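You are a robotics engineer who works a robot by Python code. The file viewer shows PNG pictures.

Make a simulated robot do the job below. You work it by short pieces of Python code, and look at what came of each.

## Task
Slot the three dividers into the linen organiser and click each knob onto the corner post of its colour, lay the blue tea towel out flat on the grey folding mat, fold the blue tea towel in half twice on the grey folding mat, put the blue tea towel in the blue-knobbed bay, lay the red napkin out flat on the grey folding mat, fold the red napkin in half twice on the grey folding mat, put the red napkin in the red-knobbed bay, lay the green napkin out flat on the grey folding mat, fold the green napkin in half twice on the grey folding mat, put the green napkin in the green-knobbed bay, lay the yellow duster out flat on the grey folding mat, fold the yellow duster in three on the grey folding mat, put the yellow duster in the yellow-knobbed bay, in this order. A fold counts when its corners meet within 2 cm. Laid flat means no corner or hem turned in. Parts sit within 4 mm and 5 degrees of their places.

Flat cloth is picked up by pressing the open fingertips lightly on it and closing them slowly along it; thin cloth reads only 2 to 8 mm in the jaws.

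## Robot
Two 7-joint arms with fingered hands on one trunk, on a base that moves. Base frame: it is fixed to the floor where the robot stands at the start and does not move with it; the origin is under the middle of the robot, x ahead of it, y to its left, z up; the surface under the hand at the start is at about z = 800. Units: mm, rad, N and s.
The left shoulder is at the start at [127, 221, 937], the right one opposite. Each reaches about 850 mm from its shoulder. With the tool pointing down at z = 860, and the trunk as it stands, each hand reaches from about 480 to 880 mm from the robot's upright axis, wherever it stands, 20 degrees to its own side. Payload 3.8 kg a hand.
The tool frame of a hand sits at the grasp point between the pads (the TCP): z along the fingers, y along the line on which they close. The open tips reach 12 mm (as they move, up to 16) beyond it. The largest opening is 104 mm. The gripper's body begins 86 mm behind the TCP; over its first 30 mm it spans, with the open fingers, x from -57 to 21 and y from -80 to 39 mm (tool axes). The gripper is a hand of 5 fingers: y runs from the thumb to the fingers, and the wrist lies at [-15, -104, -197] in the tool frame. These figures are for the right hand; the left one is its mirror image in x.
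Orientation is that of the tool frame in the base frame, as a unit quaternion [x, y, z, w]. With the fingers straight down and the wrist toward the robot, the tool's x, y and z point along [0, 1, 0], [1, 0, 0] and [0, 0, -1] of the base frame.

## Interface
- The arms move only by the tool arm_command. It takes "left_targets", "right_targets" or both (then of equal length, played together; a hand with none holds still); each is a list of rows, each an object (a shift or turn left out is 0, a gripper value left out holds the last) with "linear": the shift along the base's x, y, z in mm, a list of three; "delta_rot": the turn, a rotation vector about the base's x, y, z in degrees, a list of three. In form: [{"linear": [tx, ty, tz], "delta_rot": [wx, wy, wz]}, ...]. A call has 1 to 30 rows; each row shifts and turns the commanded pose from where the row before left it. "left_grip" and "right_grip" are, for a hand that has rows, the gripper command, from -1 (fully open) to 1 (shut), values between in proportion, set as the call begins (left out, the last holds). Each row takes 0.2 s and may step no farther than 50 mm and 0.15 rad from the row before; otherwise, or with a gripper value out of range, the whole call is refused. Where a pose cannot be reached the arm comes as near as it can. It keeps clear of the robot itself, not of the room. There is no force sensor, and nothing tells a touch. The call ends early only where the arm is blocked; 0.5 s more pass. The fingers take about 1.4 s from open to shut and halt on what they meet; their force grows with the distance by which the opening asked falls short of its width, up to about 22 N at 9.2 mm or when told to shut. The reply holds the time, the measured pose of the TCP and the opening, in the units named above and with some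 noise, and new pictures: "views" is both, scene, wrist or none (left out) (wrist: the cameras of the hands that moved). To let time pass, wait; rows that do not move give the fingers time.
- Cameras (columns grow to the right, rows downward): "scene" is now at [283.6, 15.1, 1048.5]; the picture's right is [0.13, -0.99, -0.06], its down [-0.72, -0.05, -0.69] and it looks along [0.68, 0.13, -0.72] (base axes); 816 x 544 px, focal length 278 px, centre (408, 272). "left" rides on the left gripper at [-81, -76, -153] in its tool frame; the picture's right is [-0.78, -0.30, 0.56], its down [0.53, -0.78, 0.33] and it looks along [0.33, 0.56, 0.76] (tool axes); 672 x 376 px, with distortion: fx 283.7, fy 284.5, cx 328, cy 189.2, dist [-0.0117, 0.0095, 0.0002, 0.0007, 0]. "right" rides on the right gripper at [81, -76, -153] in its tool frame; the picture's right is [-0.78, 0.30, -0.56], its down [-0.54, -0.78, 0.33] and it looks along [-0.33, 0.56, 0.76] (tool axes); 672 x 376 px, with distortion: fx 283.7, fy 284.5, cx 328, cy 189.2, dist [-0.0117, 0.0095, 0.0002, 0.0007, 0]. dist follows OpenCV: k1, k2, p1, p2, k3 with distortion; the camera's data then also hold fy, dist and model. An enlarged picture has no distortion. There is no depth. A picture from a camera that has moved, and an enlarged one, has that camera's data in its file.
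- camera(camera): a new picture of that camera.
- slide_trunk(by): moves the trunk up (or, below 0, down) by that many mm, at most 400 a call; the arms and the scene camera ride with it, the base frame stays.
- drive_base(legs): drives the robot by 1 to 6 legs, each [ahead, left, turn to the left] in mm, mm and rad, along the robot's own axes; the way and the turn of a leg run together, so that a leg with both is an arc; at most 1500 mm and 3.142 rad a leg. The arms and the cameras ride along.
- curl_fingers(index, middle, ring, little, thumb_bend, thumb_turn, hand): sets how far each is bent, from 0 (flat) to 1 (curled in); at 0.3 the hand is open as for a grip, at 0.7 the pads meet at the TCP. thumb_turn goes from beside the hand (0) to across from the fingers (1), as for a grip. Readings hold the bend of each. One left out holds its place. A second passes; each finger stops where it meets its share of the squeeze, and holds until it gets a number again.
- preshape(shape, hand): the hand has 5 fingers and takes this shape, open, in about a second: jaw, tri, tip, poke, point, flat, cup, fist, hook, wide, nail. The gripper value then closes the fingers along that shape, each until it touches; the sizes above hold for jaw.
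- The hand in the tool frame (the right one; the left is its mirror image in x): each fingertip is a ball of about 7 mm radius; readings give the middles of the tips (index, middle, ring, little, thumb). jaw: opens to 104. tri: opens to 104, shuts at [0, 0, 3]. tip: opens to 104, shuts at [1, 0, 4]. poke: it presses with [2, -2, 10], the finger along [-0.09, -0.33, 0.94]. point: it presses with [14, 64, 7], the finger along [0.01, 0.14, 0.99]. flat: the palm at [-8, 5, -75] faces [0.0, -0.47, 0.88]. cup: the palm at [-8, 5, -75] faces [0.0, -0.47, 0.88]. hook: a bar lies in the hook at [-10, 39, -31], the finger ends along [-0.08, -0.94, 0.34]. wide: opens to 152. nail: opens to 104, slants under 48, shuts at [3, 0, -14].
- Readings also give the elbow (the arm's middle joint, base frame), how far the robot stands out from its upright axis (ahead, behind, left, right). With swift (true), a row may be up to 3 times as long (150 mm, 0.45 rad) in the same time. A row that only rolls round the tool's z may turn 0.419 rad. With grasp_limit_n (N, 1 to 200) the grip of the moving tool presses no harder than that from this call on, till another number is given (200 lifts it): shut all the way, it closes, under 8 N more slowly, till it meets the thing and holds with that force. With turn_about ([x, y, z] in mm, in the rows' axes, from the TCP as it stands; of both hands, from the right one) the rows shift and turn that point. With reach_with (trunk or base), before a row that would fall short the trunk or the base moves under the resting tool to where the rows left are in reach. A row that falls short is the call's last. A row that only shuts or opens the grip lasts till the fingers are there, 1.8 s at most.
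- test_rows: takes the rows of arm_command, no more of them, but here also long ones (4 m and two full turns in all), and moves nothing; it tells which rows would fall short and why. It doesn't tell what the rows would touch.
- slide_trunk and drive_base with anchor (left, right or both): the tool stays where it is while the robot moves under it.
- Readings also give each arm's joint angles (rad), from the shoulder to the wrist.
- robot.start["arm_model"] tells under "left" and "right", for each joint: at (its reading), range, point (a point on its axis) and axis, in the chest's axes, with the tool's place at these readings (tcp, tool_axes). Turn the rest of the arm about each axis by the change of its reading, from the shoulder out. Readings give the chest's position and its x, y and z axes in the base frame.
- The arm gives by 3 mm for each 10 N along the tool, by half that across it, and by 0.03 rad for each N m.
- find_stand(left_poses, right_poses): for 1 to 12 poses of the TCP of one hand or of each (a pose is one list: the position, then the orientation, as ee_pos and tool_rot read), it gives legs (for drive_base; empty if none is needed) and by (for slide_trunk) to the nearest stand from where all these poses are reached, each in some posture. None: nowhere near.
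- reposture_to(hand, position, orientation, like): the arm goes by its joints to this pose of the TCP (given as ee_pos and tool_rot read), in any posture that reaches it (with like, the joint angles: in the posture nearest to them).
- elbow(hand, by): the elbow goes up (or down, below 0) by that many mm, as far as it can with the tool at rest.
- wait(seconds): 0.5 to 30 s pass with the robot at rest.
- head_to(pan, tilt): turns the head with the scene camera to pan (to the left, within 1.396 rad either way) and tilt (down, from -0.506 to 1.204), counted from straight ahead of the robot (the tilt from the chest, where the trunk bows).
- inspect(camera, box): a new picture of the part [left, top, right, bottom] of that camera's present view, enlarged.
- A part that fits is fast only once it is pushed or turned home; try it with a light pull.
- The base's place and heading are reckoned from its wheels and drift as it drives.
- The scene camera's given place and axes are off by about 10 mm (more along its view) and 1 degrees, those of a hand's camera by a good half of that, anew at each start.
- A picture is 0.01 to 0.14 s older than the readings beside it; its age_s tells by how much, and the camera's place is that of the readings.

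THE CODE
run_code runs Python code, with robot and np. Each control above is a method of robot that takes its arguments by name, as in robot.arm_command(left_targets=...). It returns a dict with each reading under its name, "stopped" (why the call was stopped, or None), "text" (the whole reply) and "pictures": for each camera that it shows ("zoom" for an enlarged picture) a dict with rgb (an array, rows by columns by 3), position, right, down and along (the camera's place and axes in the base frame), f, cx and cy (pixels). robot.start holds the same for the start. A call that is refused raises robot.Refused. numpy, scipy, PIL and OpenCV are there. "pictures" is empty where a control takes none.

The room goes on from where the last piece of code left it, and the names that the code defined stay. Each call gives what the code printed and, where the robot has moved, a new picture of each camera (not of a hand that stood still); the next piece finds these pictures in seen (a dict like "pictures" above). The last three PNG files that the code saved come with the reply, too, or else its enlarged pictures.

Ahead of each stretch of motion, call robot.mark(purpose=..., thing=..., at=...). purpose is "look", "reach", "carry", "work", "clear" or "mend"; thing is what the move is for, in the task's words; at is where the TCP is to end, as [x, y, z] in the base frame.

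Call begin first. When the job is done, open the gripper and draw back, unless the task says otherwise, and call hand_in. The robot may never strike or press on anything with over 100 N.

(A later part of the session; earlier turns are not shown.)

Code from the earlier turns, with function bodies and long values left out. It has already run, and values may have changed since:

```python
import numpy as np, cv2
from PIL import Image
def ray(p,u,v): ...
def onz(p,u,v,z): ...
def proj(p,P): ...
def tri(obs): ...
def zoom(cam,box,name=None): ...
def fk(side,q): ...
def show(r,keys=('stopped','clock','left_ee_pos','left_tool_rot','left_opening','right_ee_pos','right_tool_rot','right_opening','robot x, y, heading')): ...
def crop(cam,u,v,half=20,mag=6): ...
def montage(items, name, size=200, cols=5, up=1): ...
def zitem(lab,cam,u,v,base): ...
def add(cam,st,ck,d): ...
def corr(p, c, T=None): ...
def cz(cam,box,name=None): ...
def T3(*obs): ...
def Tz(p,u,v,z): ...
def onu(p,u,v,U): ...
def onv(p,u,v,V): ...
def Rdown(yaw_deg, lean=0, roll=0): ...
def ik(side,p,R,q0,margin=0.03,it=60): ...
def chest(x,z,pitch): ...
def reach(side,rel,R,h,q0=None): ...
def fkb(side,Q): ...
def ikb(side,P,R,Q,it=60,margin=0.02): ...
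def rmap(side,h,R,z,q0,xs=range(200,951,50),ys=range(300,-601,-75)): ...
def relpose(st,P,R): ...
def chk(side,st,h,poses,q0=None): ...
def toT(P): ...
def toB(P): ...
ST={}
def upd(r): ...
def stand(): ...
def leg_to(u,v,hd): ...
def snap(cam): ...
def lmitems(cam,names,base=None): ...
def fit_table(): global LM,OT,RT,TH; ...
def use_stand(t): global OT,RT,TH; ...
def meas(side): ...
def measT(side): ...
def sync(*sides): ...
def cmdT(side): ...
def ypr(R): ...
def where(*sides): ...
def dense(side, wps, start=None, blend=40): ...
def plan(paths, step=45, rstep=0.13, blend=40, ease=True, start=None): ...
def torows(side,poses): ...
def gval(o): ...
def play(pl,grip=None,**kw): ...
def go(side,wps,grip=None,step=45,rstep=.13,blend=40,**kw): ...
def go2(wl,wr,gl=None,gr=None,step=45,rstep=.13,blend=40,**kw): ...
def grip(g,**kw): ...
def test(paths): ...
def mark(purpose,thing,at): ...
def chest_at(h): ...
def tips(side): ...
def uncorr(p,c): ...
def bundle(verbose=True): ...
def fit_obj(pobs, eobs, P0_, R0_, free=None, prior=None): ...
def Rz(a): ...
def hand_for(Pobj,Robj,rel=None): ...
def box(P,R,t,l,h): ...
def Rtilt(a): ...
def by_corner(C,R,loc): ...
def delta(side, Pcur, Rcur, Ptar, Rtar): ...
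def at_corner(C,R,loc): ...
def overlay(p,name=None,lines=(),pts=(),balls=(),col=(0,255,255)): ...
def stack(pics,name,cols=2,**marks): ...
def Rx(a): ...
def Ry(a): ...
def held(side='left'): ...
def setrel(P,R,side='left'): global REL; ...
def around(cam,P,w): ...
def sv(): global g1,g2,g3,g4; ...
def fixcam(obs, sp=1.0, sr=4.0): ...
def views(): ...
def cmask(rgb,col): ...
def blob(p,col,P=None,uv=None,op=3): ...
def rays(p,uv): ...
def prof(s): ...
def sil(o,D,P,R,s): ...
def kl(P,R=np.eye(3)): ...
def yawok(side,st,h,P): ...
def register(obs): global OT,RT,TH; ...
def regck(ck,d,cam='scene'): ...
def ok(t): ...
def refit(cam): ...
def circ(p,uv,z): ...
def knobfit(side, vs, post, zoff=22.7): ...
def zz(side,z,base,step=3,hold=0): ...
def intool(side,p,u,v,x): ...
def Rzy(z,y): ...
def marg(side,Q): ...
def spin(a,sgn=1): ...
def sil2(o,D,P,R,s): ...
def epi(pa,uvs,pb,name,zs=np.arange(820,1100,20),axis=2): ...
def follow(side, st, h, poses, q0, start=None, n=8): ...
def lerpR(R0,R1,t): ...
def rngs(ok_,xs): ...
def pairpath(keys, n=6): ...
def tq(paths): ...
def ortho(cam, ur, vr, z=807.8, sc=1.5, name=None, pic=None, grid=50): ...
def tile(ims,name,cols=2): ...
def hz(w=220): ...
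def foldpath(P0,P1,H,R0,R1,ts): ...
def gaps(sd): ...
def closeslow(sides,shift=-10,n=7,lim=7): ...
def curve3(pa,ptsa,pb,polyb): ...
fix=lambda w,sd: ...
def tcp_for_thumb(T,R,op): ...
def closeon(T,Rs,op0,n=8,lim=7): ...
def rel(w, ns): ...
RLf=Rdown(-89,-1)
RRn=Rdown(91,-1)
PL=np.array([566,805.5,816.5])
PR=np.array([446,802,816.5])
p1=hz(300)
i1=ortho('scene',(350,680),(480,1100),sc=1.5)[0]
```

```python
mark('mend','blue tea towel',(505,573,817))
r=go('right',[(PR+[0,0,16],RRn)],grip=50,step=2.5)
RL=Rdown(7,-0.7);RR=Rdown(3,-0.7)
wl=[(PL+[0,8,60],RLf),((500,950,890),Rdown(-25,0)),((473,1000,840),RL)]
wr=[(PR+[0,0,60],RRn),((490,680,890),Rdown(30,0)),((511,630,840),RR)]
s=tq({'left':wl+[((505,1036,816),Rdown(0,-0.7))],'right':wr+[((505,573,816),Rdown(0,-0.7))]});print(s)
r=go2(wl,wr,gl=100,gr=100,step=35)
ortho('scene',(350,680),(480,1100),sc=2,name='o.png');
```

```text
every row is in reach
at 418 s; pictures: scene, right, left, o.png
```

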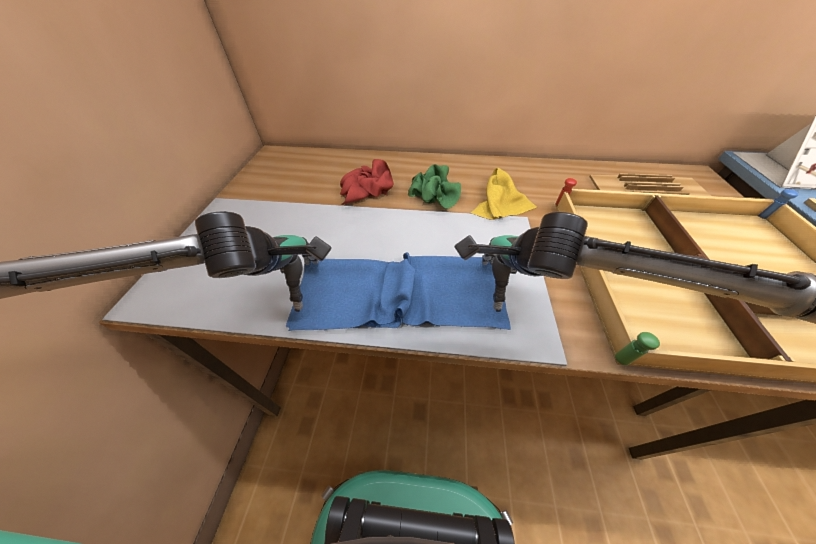

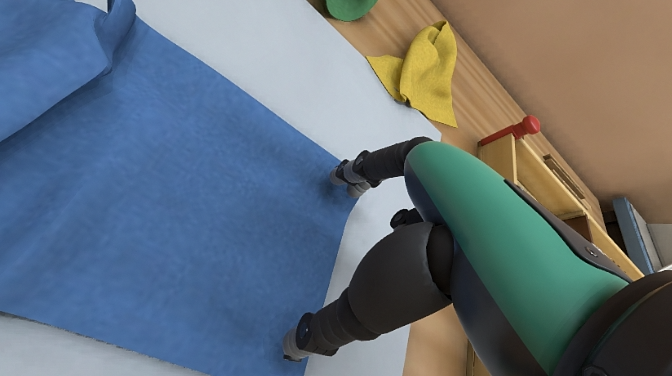

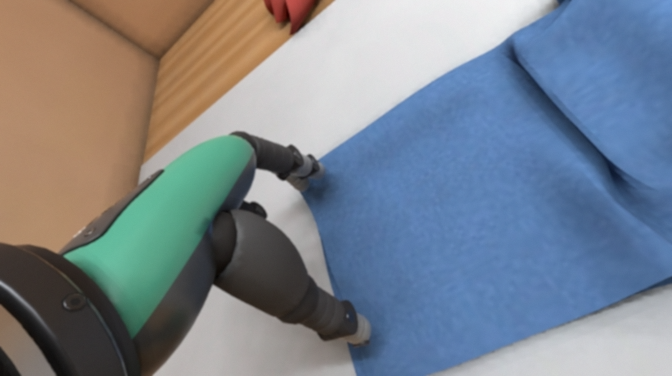

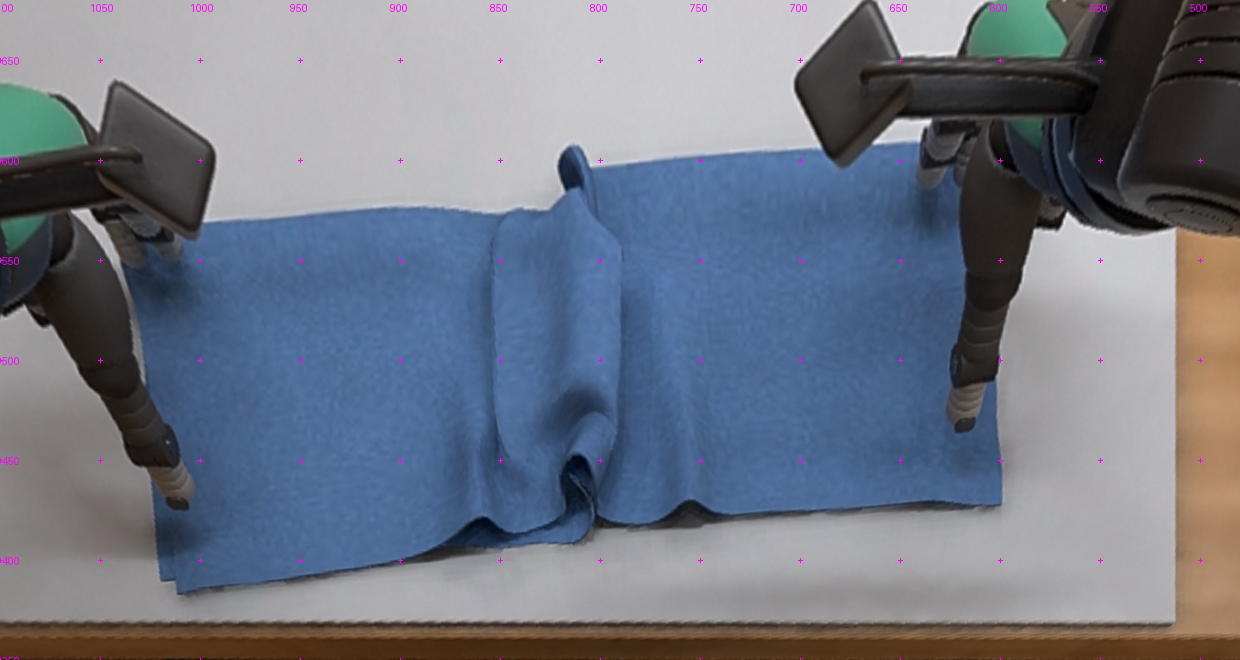

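```python
print(ST['left_fingertips'],ST['right_fingertips'])
r=go2([((470,997,817),RL)],[((511,630,817),RR)],step=9)
where('left','right')
r=go2([((500,1033,817),Rdown(0,-0.7))],[((503,574,817),Rdown(0,-0.7))],step=8)
where('left','right')
ortho('scene',(350,680),(480,1100),sc=2,name='o.png');
```

```text
[[-9.0, 57.0, 3.1], [8.7, 56.6, 3.2], [25.9, -7.1, -55.2], [35.1, -7.8, -62.0], [-0.1, -58.3, 1.8]] [[8.6, 57.1, 3.8], [-8.2, 57.4, 4.3], [-25.0, -5.8, -56.8], [-35.3, -8.5, -62.2], [0.0, -57.5, 2.0]]
left T [469.4 996.5 820. ] ypr [ 7.1 -0.4  0.4] cmd [470. 997. 817.] open 95.8 elbow [ 162. 1235. 1117.] q [1.52, 1.274, -1.778, 2.183, 0.641, -1.056, 1.339]
right T [510.7 631.7 819.5] ypr [ 2.9 -0.1  0.1] cmd [511. 630. 817.] open 96.3 elbow [ 260.  326. 1084.] q [1.438, 0.848, -1.649, 1.995, 0.649, -1.161, 1.319]
left T [ 499.3 1032.5  821.4] ypr [ 0.1 -0.3  0.4] cmd [ 500. 1033.  817.] open 96.5 elbow [ 153. 1241. 1119.] q [1.538, 1.318, -1.765, 2.042, 0.78, -0.866, 1.052]
right T [502.3 575.2 819.9] ypr [ 0.1 -0.   0. ] cmd [503. 574. 817.] open 96.3 elbow [ 224.  292. 1092.] q [1.442, 1.014, -1.662, 2.059, 0.654, -1.108, 1.299]
at 421 s; pictures: scene, right, left, o.png
```

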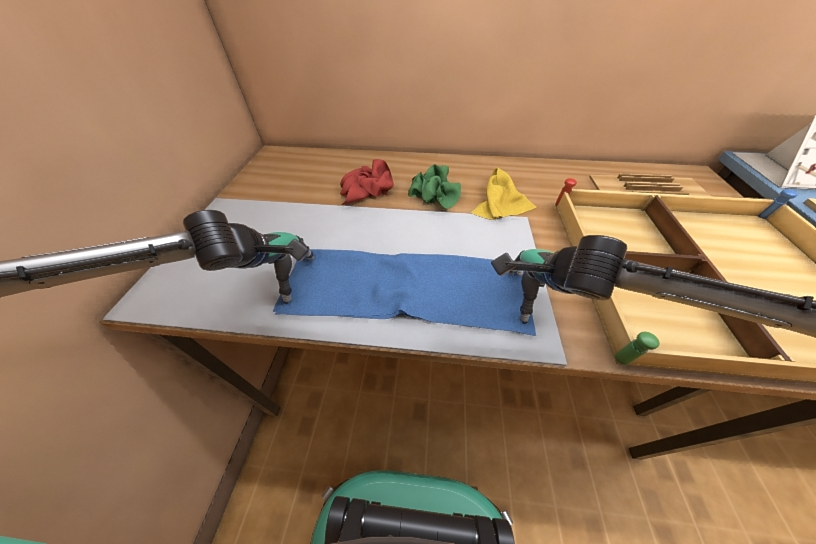

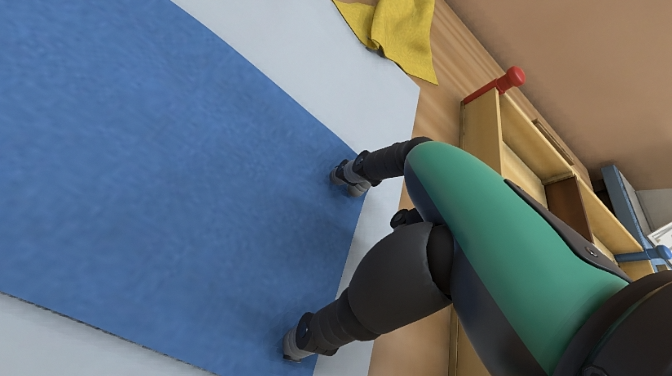

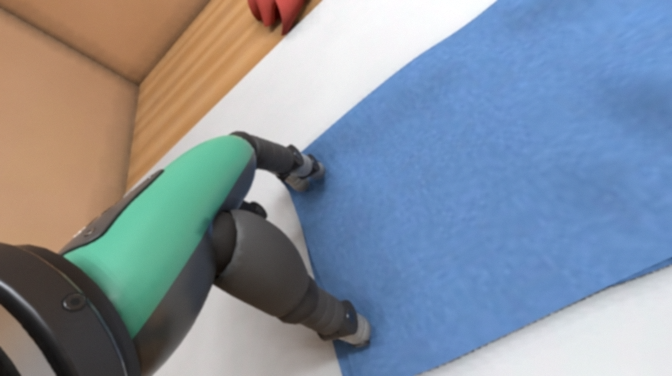

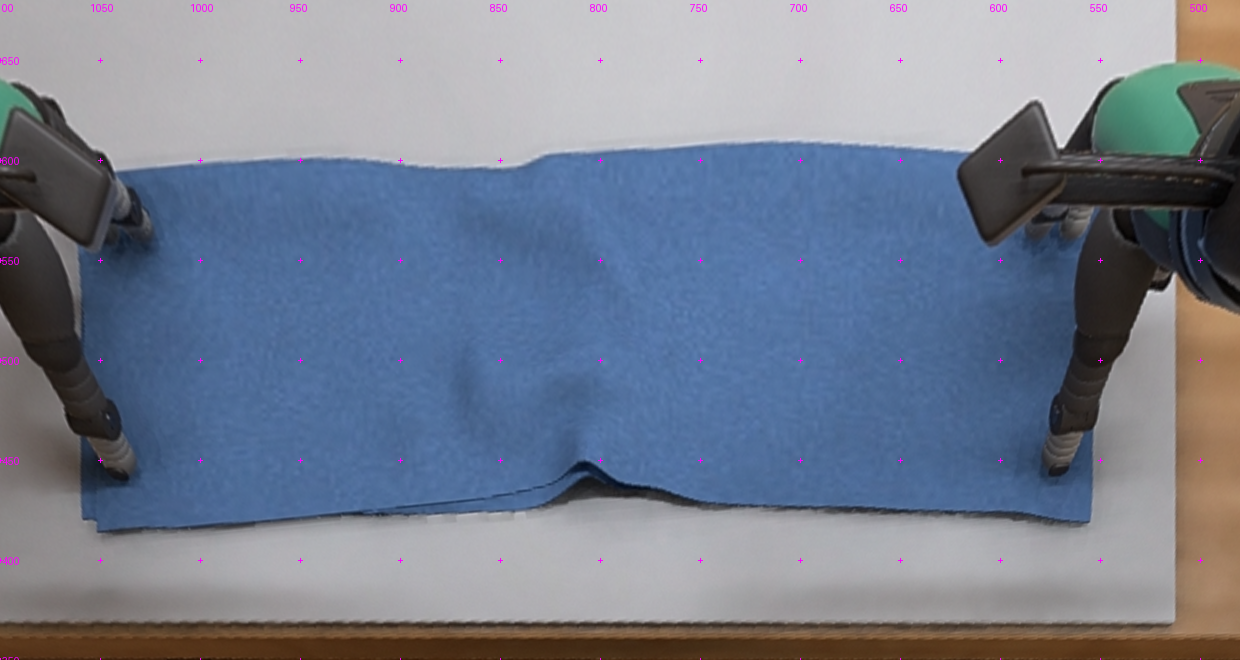

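```python
RLf=Rdown(-90,-0.7);RRn=Rdown(90,-0.7)
PL=np.array([558,806,816.5]);PR=np.array([452,806,816.5])
wl=[((500,1030,850),cmdT('left')[1]),((560,880,885),Rdown(-60,0)),(PL+[0,0,30],RLf)]
wr=[((503,578,850),cmdT('right')[1]),((460,720,885),Rdown(60,0)),(PR+[0,0,30],RRn)]
s=tq({'left':wl+[(PL,RLf),(PL+[0,90,270],RLf),(PL+[0,-210,15],RLf)],'right':wr+[(PR,RRn),(PR+[0,90,270],RRn),(PR+[0,-210,15],RRn)]});print(s)
if 'every' in s:
    mark('reach','blue tea towel',PR)
    r=go2(wl[:1],wr[:1],step=20)
    r=go2(wl[1:],wr[1:],gl=76,gr=76,step=40)
    r=go2([(PL,RLf)],[(PR,RRn)],step=9)
    where('left','right')
    i1=ortho('scene',(380,640),(480,1100),sc=2)[0]
    mark('work','blue tea towel',PR)
    r=play({sd:[cmdT(sd)]*6 for sd in('left','right')},{'left':36,'right':36},grasp_limit_n=7)
    where('left','right')
    stack(hz(400),'cur.png',2)
    tile([i1,ortho('scene',(380,640),(480,1100),sc=2)[0]],'o.png',1)
```

```text
every row is in reach
left T [557.7 804.7 819.5] ypr [-89.7  -0.4   0.3] cmd [558.  806.  816.5] open 74.5 elbow [ 310. 1095. 1080.] q [1.468, 0.555, -1.569, 1.248, 1.974, -1.009, -1.075]
right T [452.2 806.8 819.4] ypr [89.9 -0.2  0.1] cmd [452.  806.  816.5] open 71.9 elbow [ 318.  419. 1075.] q [1.468, 0.471, -1.639, 1.62, 1.662, -0.827, -0.543]
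left T [557.6 804.3 819.4] ypr [-89.9  -0.5   0.2] cmd [558.  806.  816.5] open 29.9 elbow [ 308. 1093. 1083.] q [1.47, 0.555, -1.569, 1.246, 1.974, -1.011, -1.072]
right T [452.4 806.4 819.1] ypr [89.9 -0.2  0.1] cmd [452.  806.  816.5] open 32.3 elbow [ 317.  417. 1077.] q [1.468, 0.471, -1.639, 1.62, 1.658, -0.827, -0.541]
at 430 s; pictures: scene, right, left, cur.png, o.png
```

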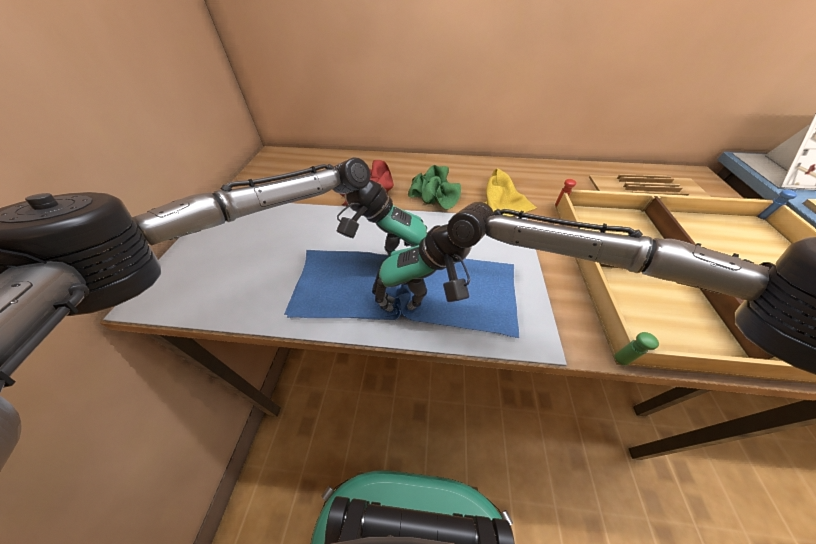

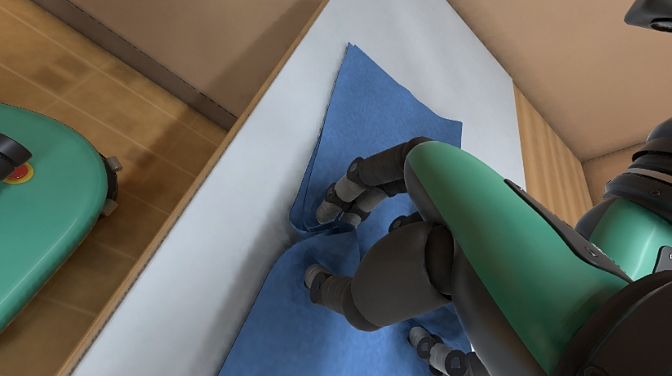

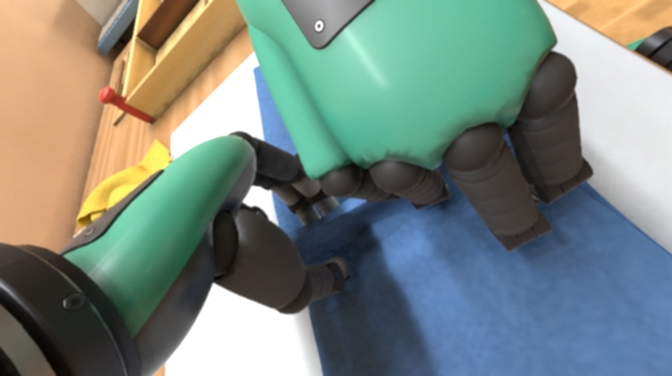

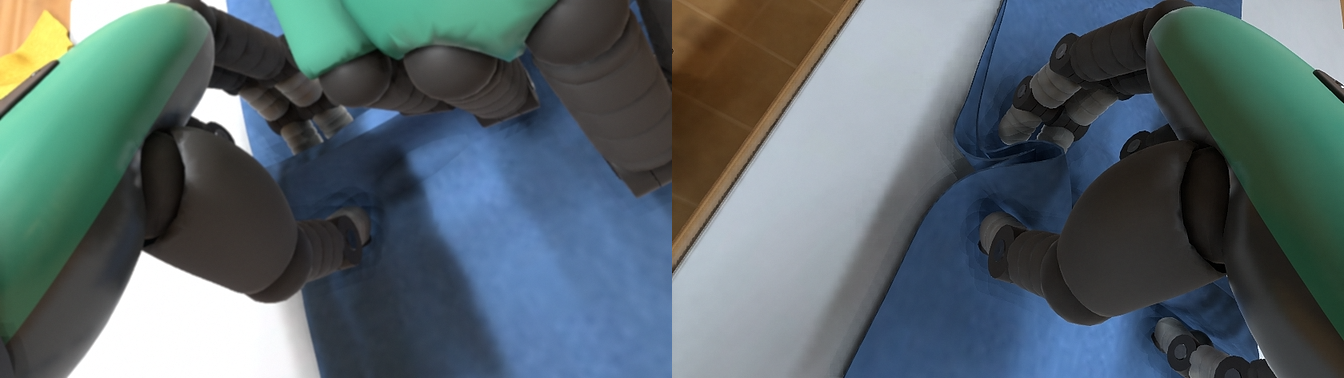

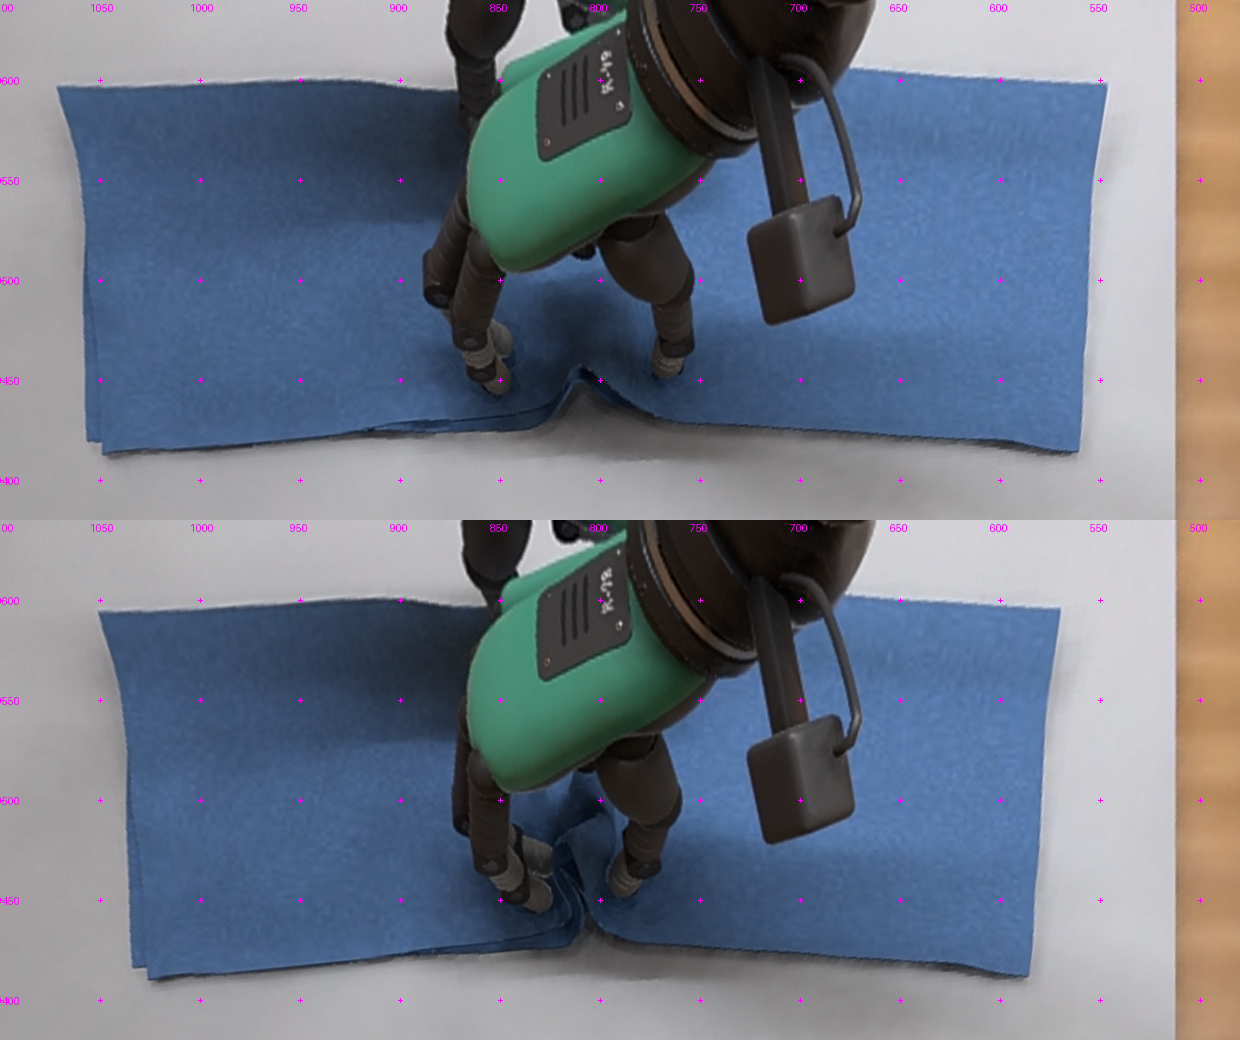

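```python
pl={'left':[(PL+[0,0,min(4.5,1.5*(i+1))],RLf) for i in range(8)],'right':[(PR+[0,0,min(5,1.7*(i+1))],RRn) for i in range(8)]}
r=play(pl,{'left':0,'right':0},grasp_limit_n=7)
print(gaps('left'),gaps('right'))
i1=ortho('scene',(380,640),(480,1100),sc=2)[0]
r=go2([(PL+[0,0,90],RLf)],[(PR+[0,0,90],RRn)],gl=0,gr=0,step=12,grasp_limit_n=14)
where('left','right');print(gaps('left'),gaps('right'))
stack(hz(400),'cur.png',2)
tile([i1,ortho('scene',(380,640),(480,1100),sc=2)[0]],'o.png',1)
```

```text
[18.8 20. ] [23.1 21.2]
left T [558.3 804.7 907.6] ypr [-89.7  -0.7   0. ] cmd [558.  806.  906.5] open 3.0 elbow [ 306. 1106. 1121.] q [1.613, 0.599, -1.532, 1.337, 1.998, -1.126, -0.953]
right T [451.5 806.3 906.3] ypr [89.9 -0.6 -0.1] cmd [452.  806.  906.5] open 7.2 elbow [ 322.  410. 1116.] q [1.599, 0.504, -1.553, 1.705, 1.73, -0.962, -0.454]
[18.3 18.1] [19.6 19.2]
at 436 s; pictures: scene, right, left, cur.png, o.png
```

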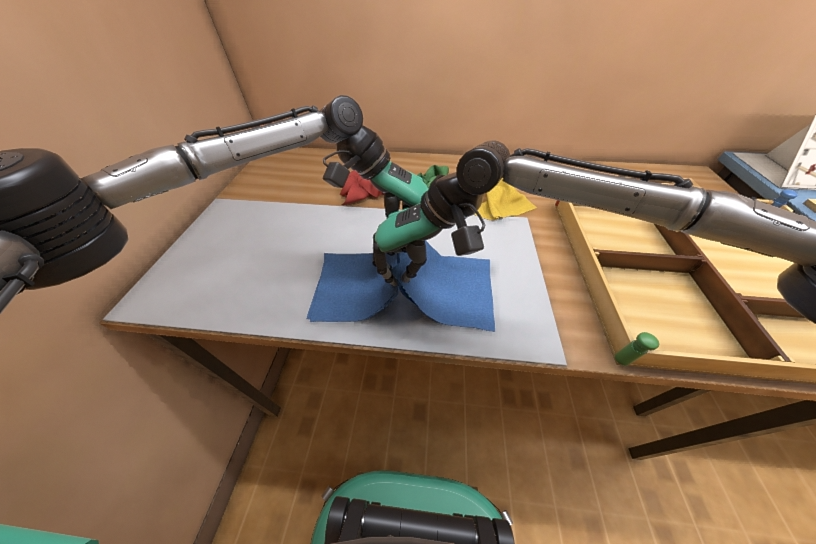

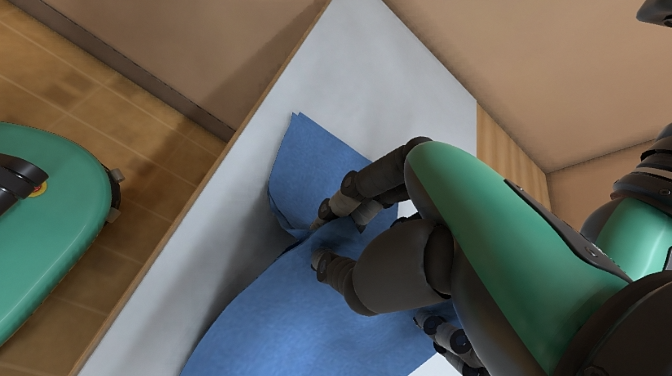

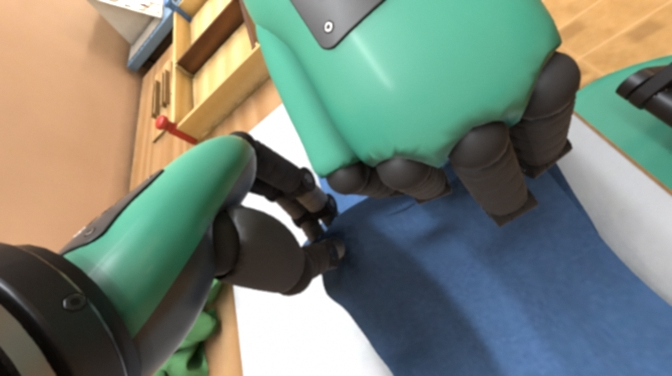

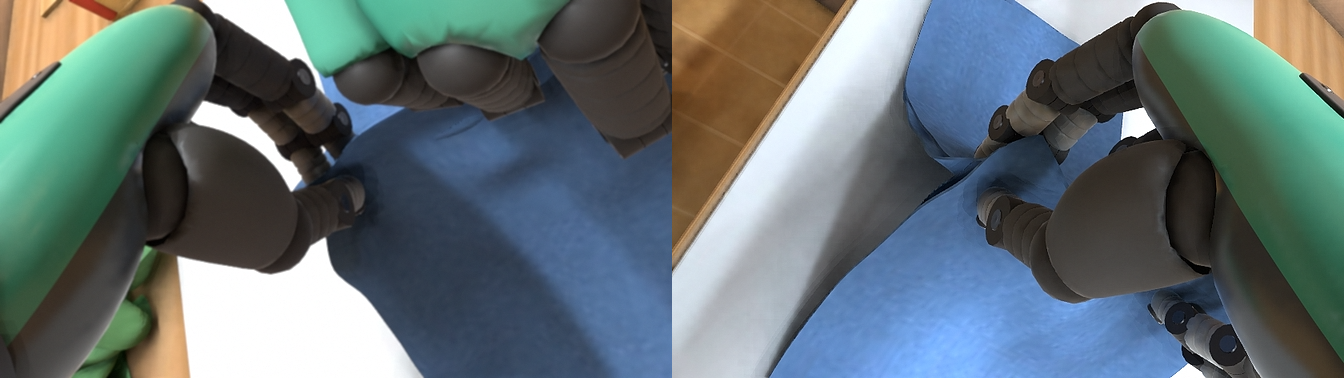

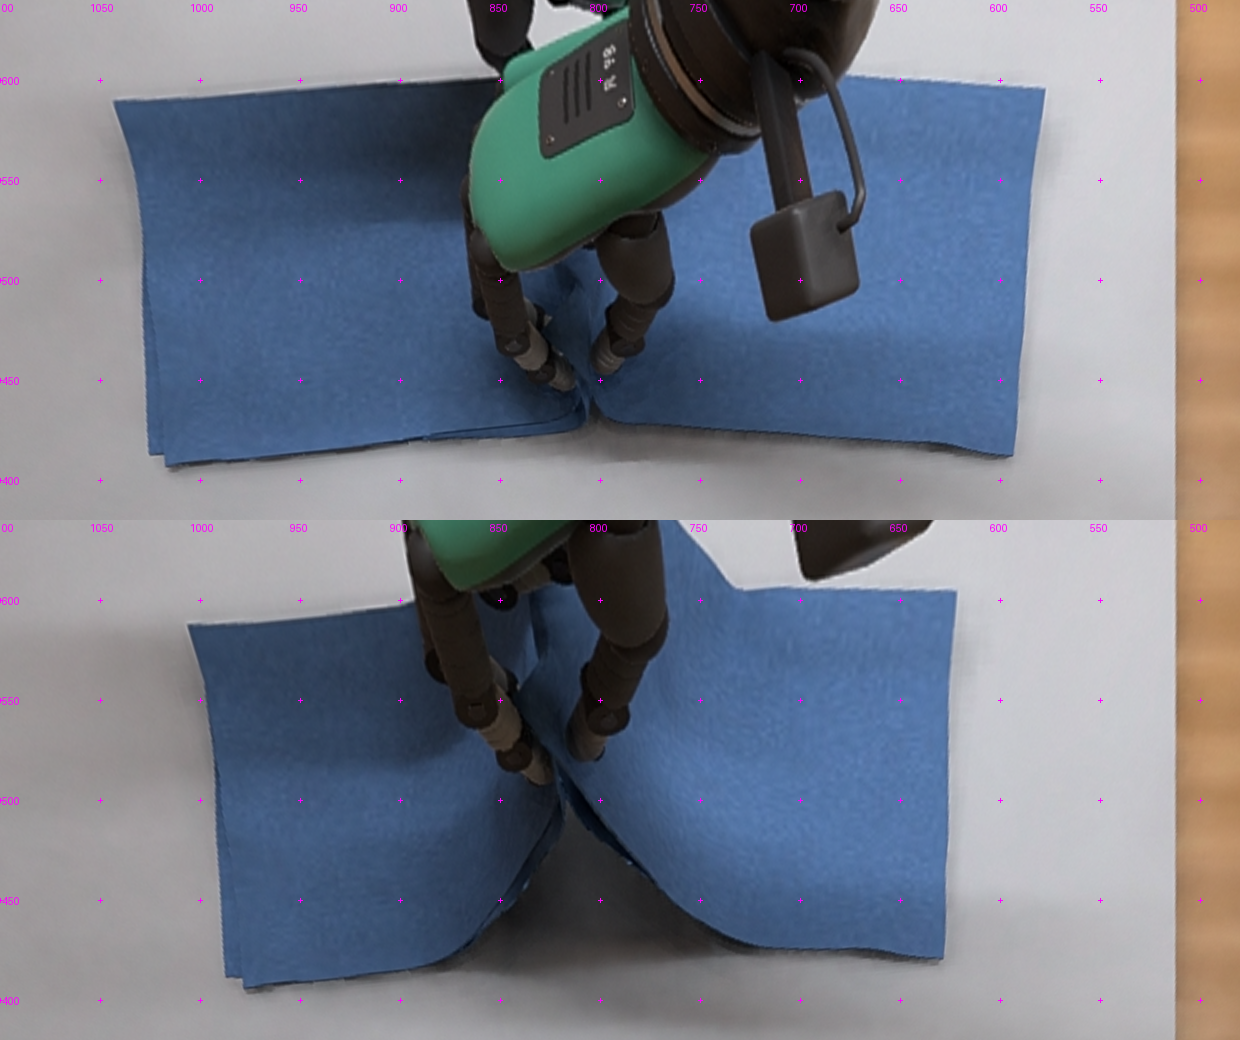

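```python
path=[(806,1030),(815,1065),(880,1072)]
r=go2([((558,v,z),RLf) for v,z in path],[((452,v,z),RRn) for v,z in path],step=18,blend=25)
upd(robot.wait(seconds=1.0))
where('left','right');print(gaps('left'),gaps('right'))
a=around('scene',(480,880,900),260)
stack([a,snap('right'),snap('left')],'cur.png',2)
```

```text
left T [ 556.7  880.1 1071.9] ypr [-89.7  -0.7   0. ] cmd [ 558.  880. 1072.] open 2.8 elbow [ 291. 1133. 1182.] q [1.854, 0.705, -1.408, 1.281, 2.117, -1.466, -0.934]
right T [ 451.8  880.6 1073. ] ypr [89.9 -0.6  0. ] cmd [ 452.  880. 1072.] open 7.0 elbow [ 341.  483. 1193.] q [1.873, 0.234, -1.398, 1.461, 1.902, -1.19, -0.332]
[18.3 18.1] [19.6 19.2]
at 441 s; pictures: scene, right, left, cur.png
```

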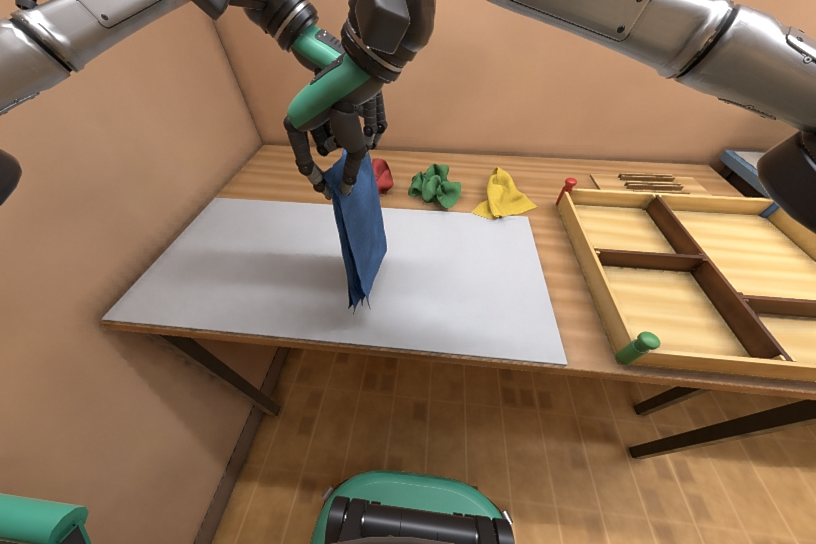

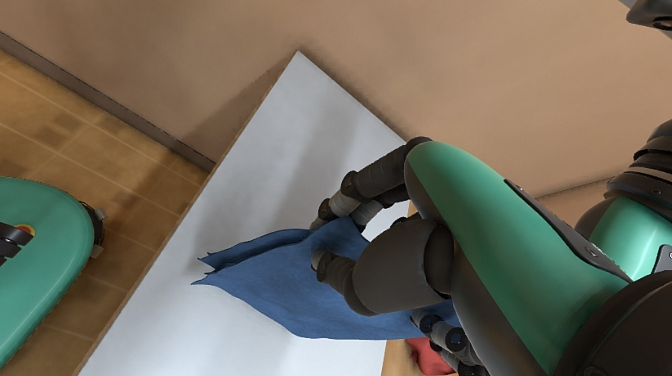

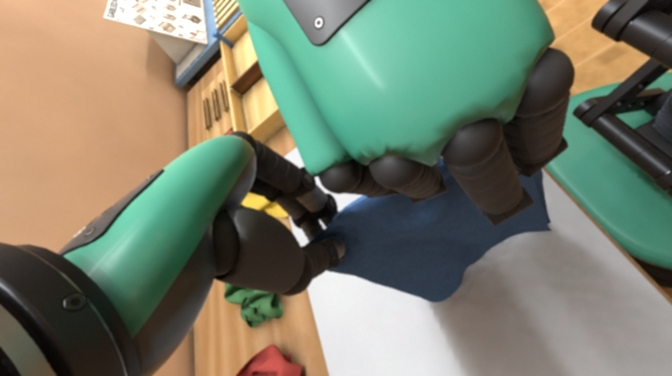

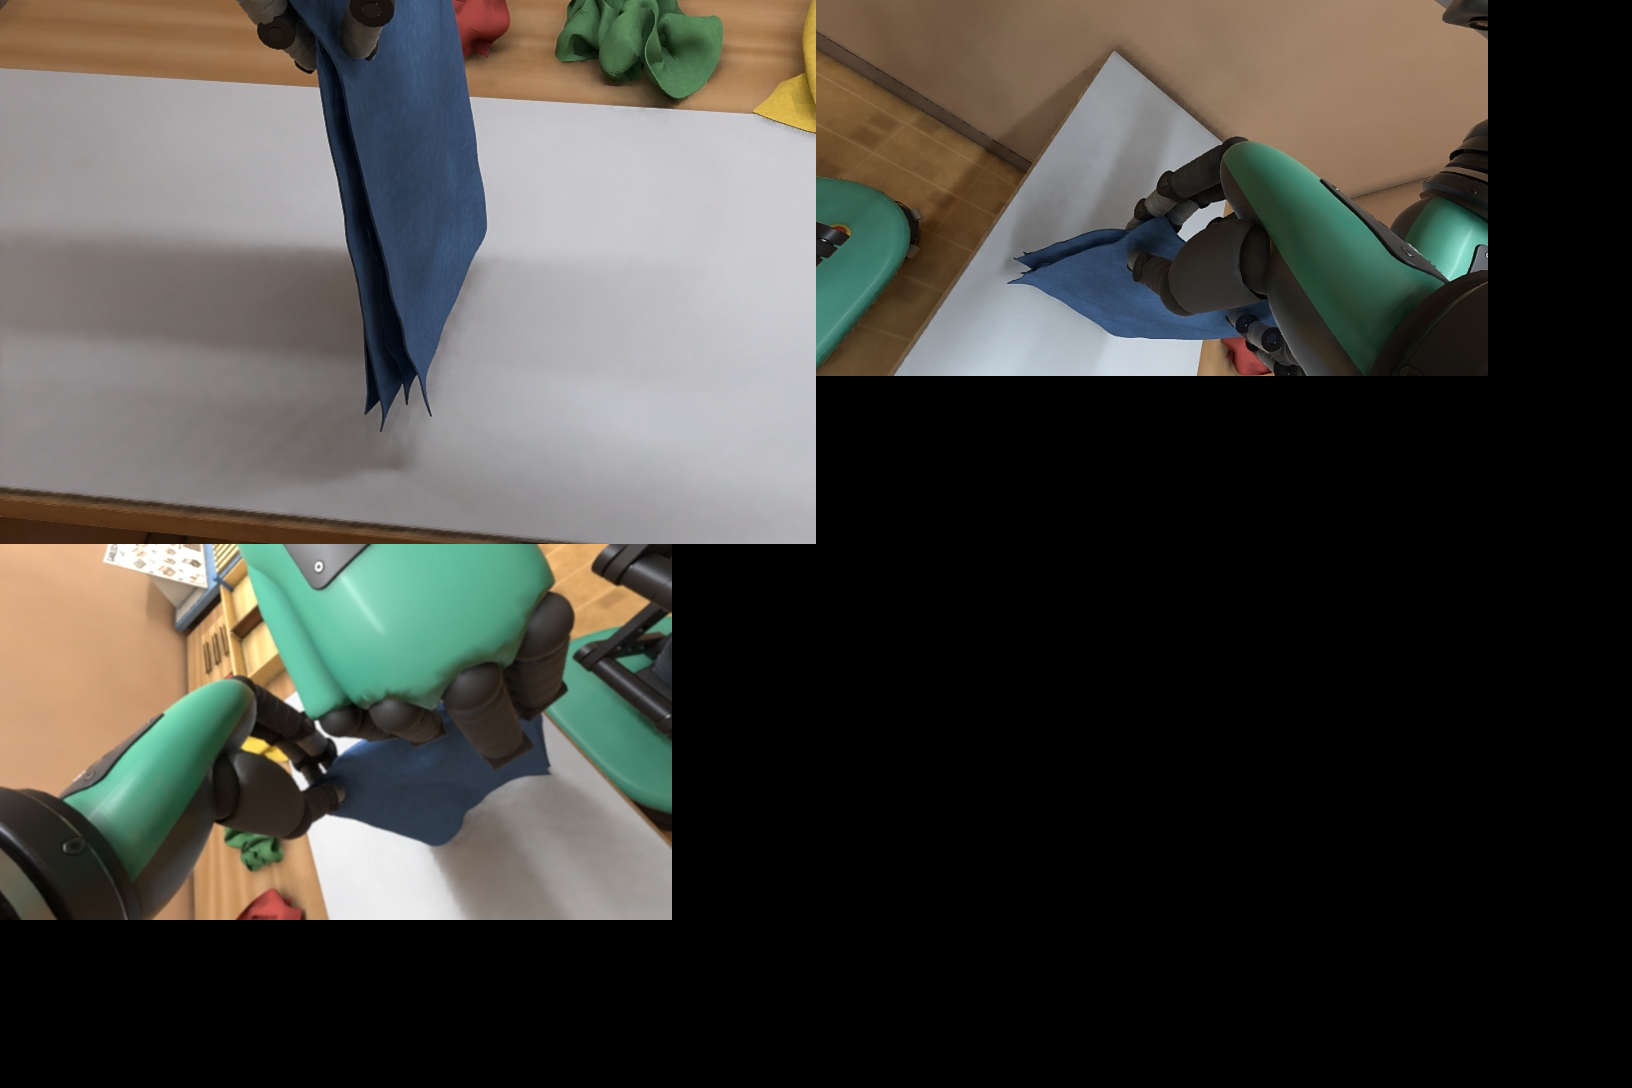

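```python
a=around('scene',(425,880,845),70);b=around('right',(425,880,845),130)
stack([a,b],'cur.png',2)
```

```text
at 441 s; pictures: cur.png
```

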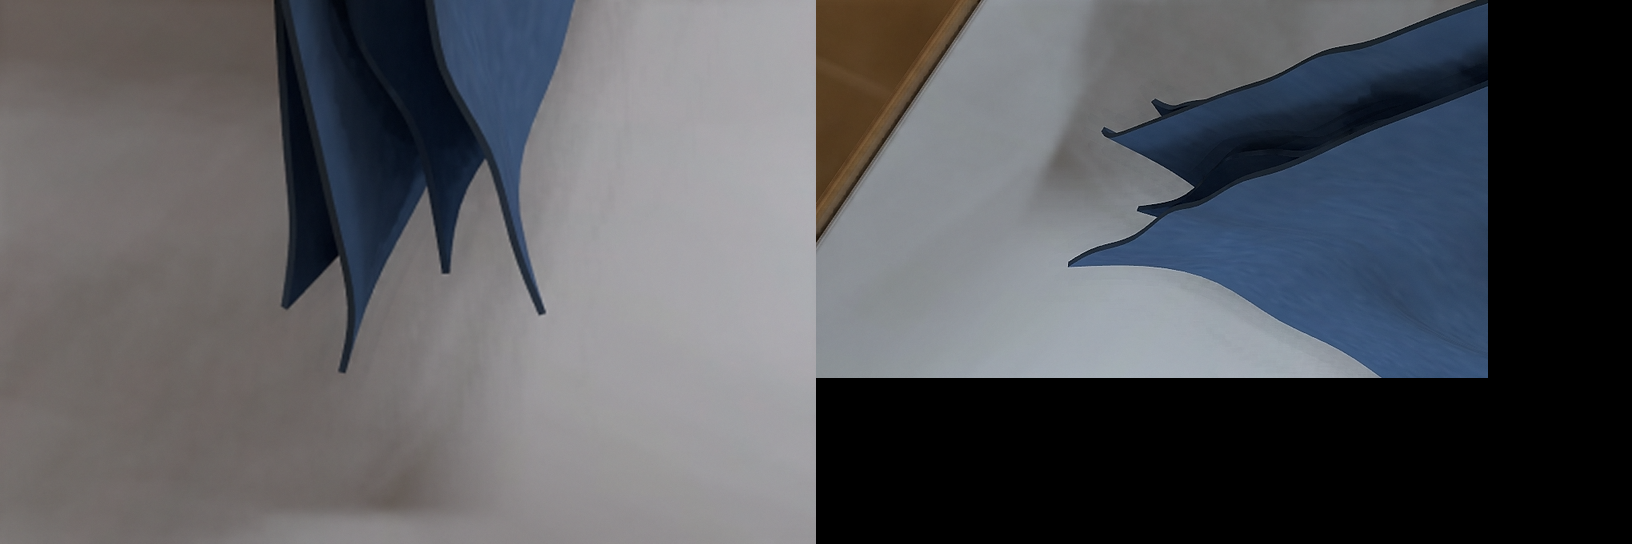

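```python
for p,q in (((286,307),(337,101)),((343,373),(287,130)),((446,273),(322,209)),((542,314),(253,264))):
    print(T3((a,*p),(b,*q)))
```

```text
(array([413.05, 896.14, 852.97]), [0.1, 0.1])
(array([407.35, 887.22, 844.66]), [0.2, 0.2])
(array([422.53, 873.51, 851.44]), [0.2, 0.2])
(array([414.82, 856.71, 854.49]), [0.2, 0.2])
at 441 s; pictures: none, as the robot has not moved
```

```python
path=[(868,1036,0),(835,1016,0),(797,1002,0),(742,950,3),(675,880,10),(642,840,18),(634,832,20)]
for k in (1,.5,0):
    wl=[((558,v,z),Rdown(-90,-0.7-k*t)) for v,z,t in path];wr=[((452,v,z),Rdown(90,-0.7+k*t)) for v,z,t in path]
    s=tq({'left':wl+[((558,610,832),Rdown(-90,0))],'right':wr+[((452,610,832),Rdown(90,0))]});print(k,s)
    if 'every' in s: break
if 'every' in s:
    mark('work','blue tea towel',wr[-1][0])
    r=go2(wl,wr,step=16,blend=20)
    where('left','right')
    stack(hz(400),'cur.png',2)
    ortho('scene',(360,650),(540,950),sc=3,name='o.png')
```

```text
1 every row is in reach
left T [557.4 633.  832.5] ypr [-90.1 -20.7   0.3] cmd [558. 634. 832.] open 2.9 elbow [ 332.  876. 1107.] q [1.593, -0.204, -1.724, 0.611, 1.813, -1.196, -0.81]
right T [451.9 634.6 830. ] ypr [90.  19.4  0.1] cmd [452. 634. 832.] open 7.0 elbow [ 201.  286. 1060.] q [1.15, 1.033, -1.337, 1.728, 2.225, -0.881, -1.337]
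at 447 s; pictures: scene, right, left, cur.png, o.png
```

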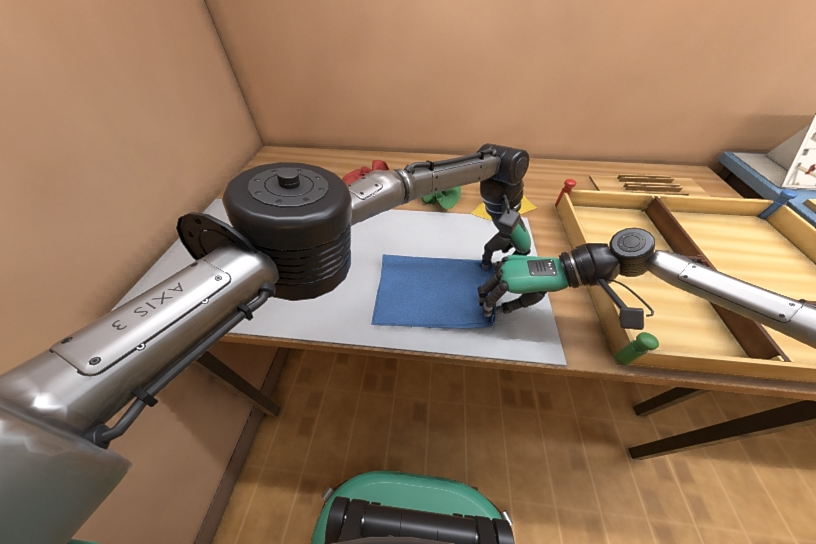

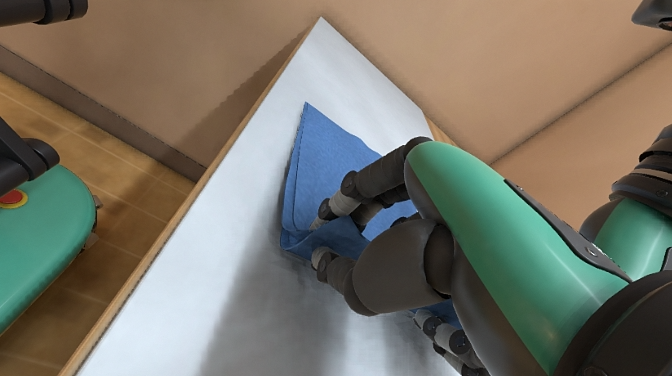

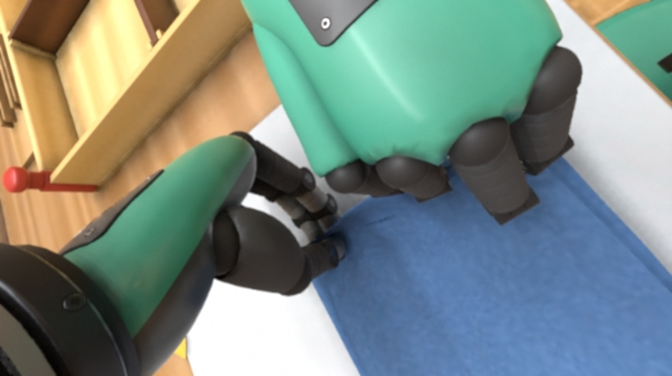

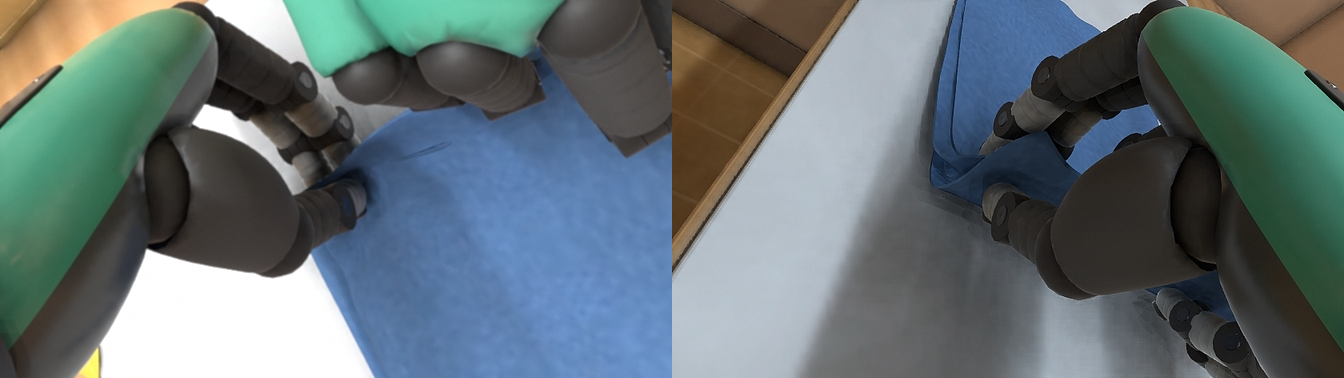

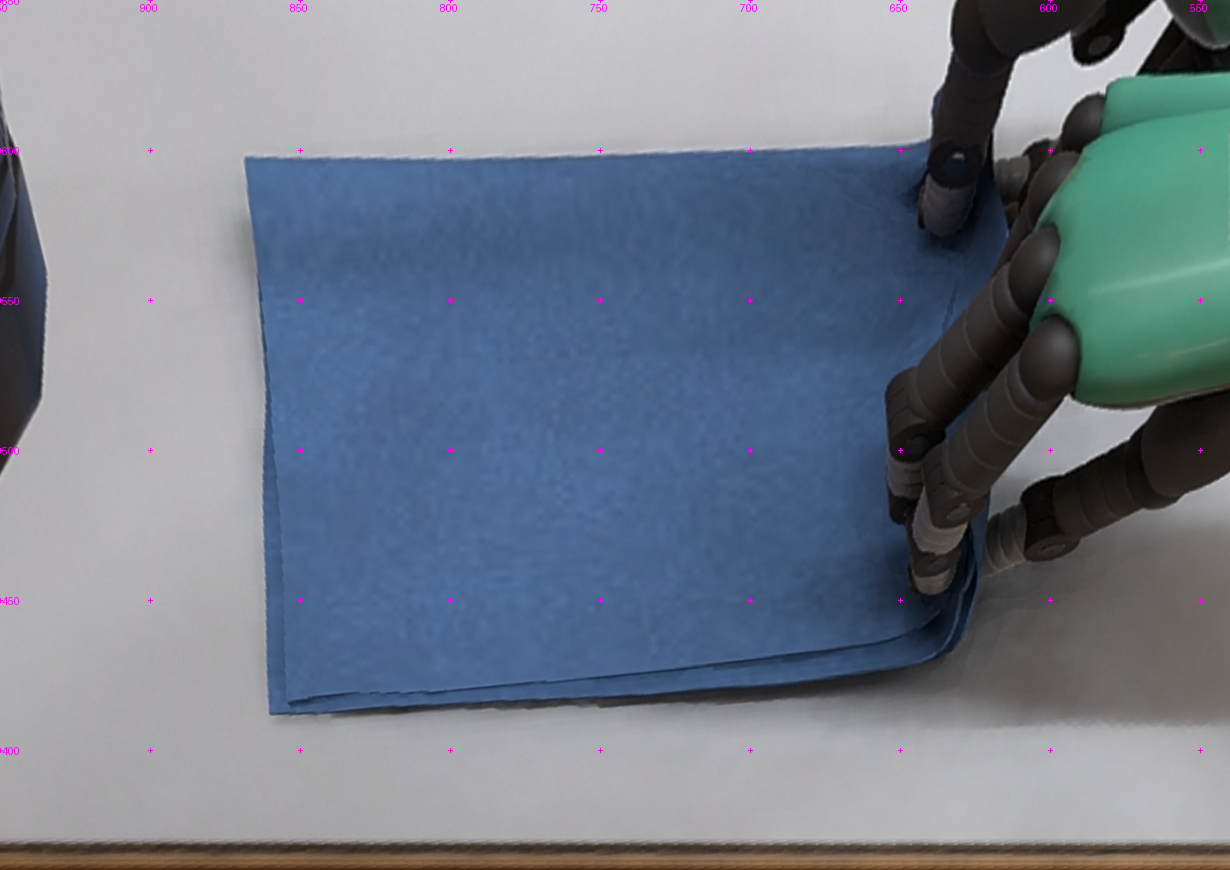

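```python
mark('clear','blue tea towel',(452,600,880))
r=go2([((558,606,836),Rdown(-90,-8))],[((452,606,836),Rdown(90,8))],gl=46,gr=46,step=5,rstep=.05,grasp_limit_n=200)
stack(hz(400),'cur.png',2)
ortho('scene',(360,650),(540,950),sc=3,name='o.png');
```

```text
at 449 s; pictures: scene, right, left, cur.png, o.png
```

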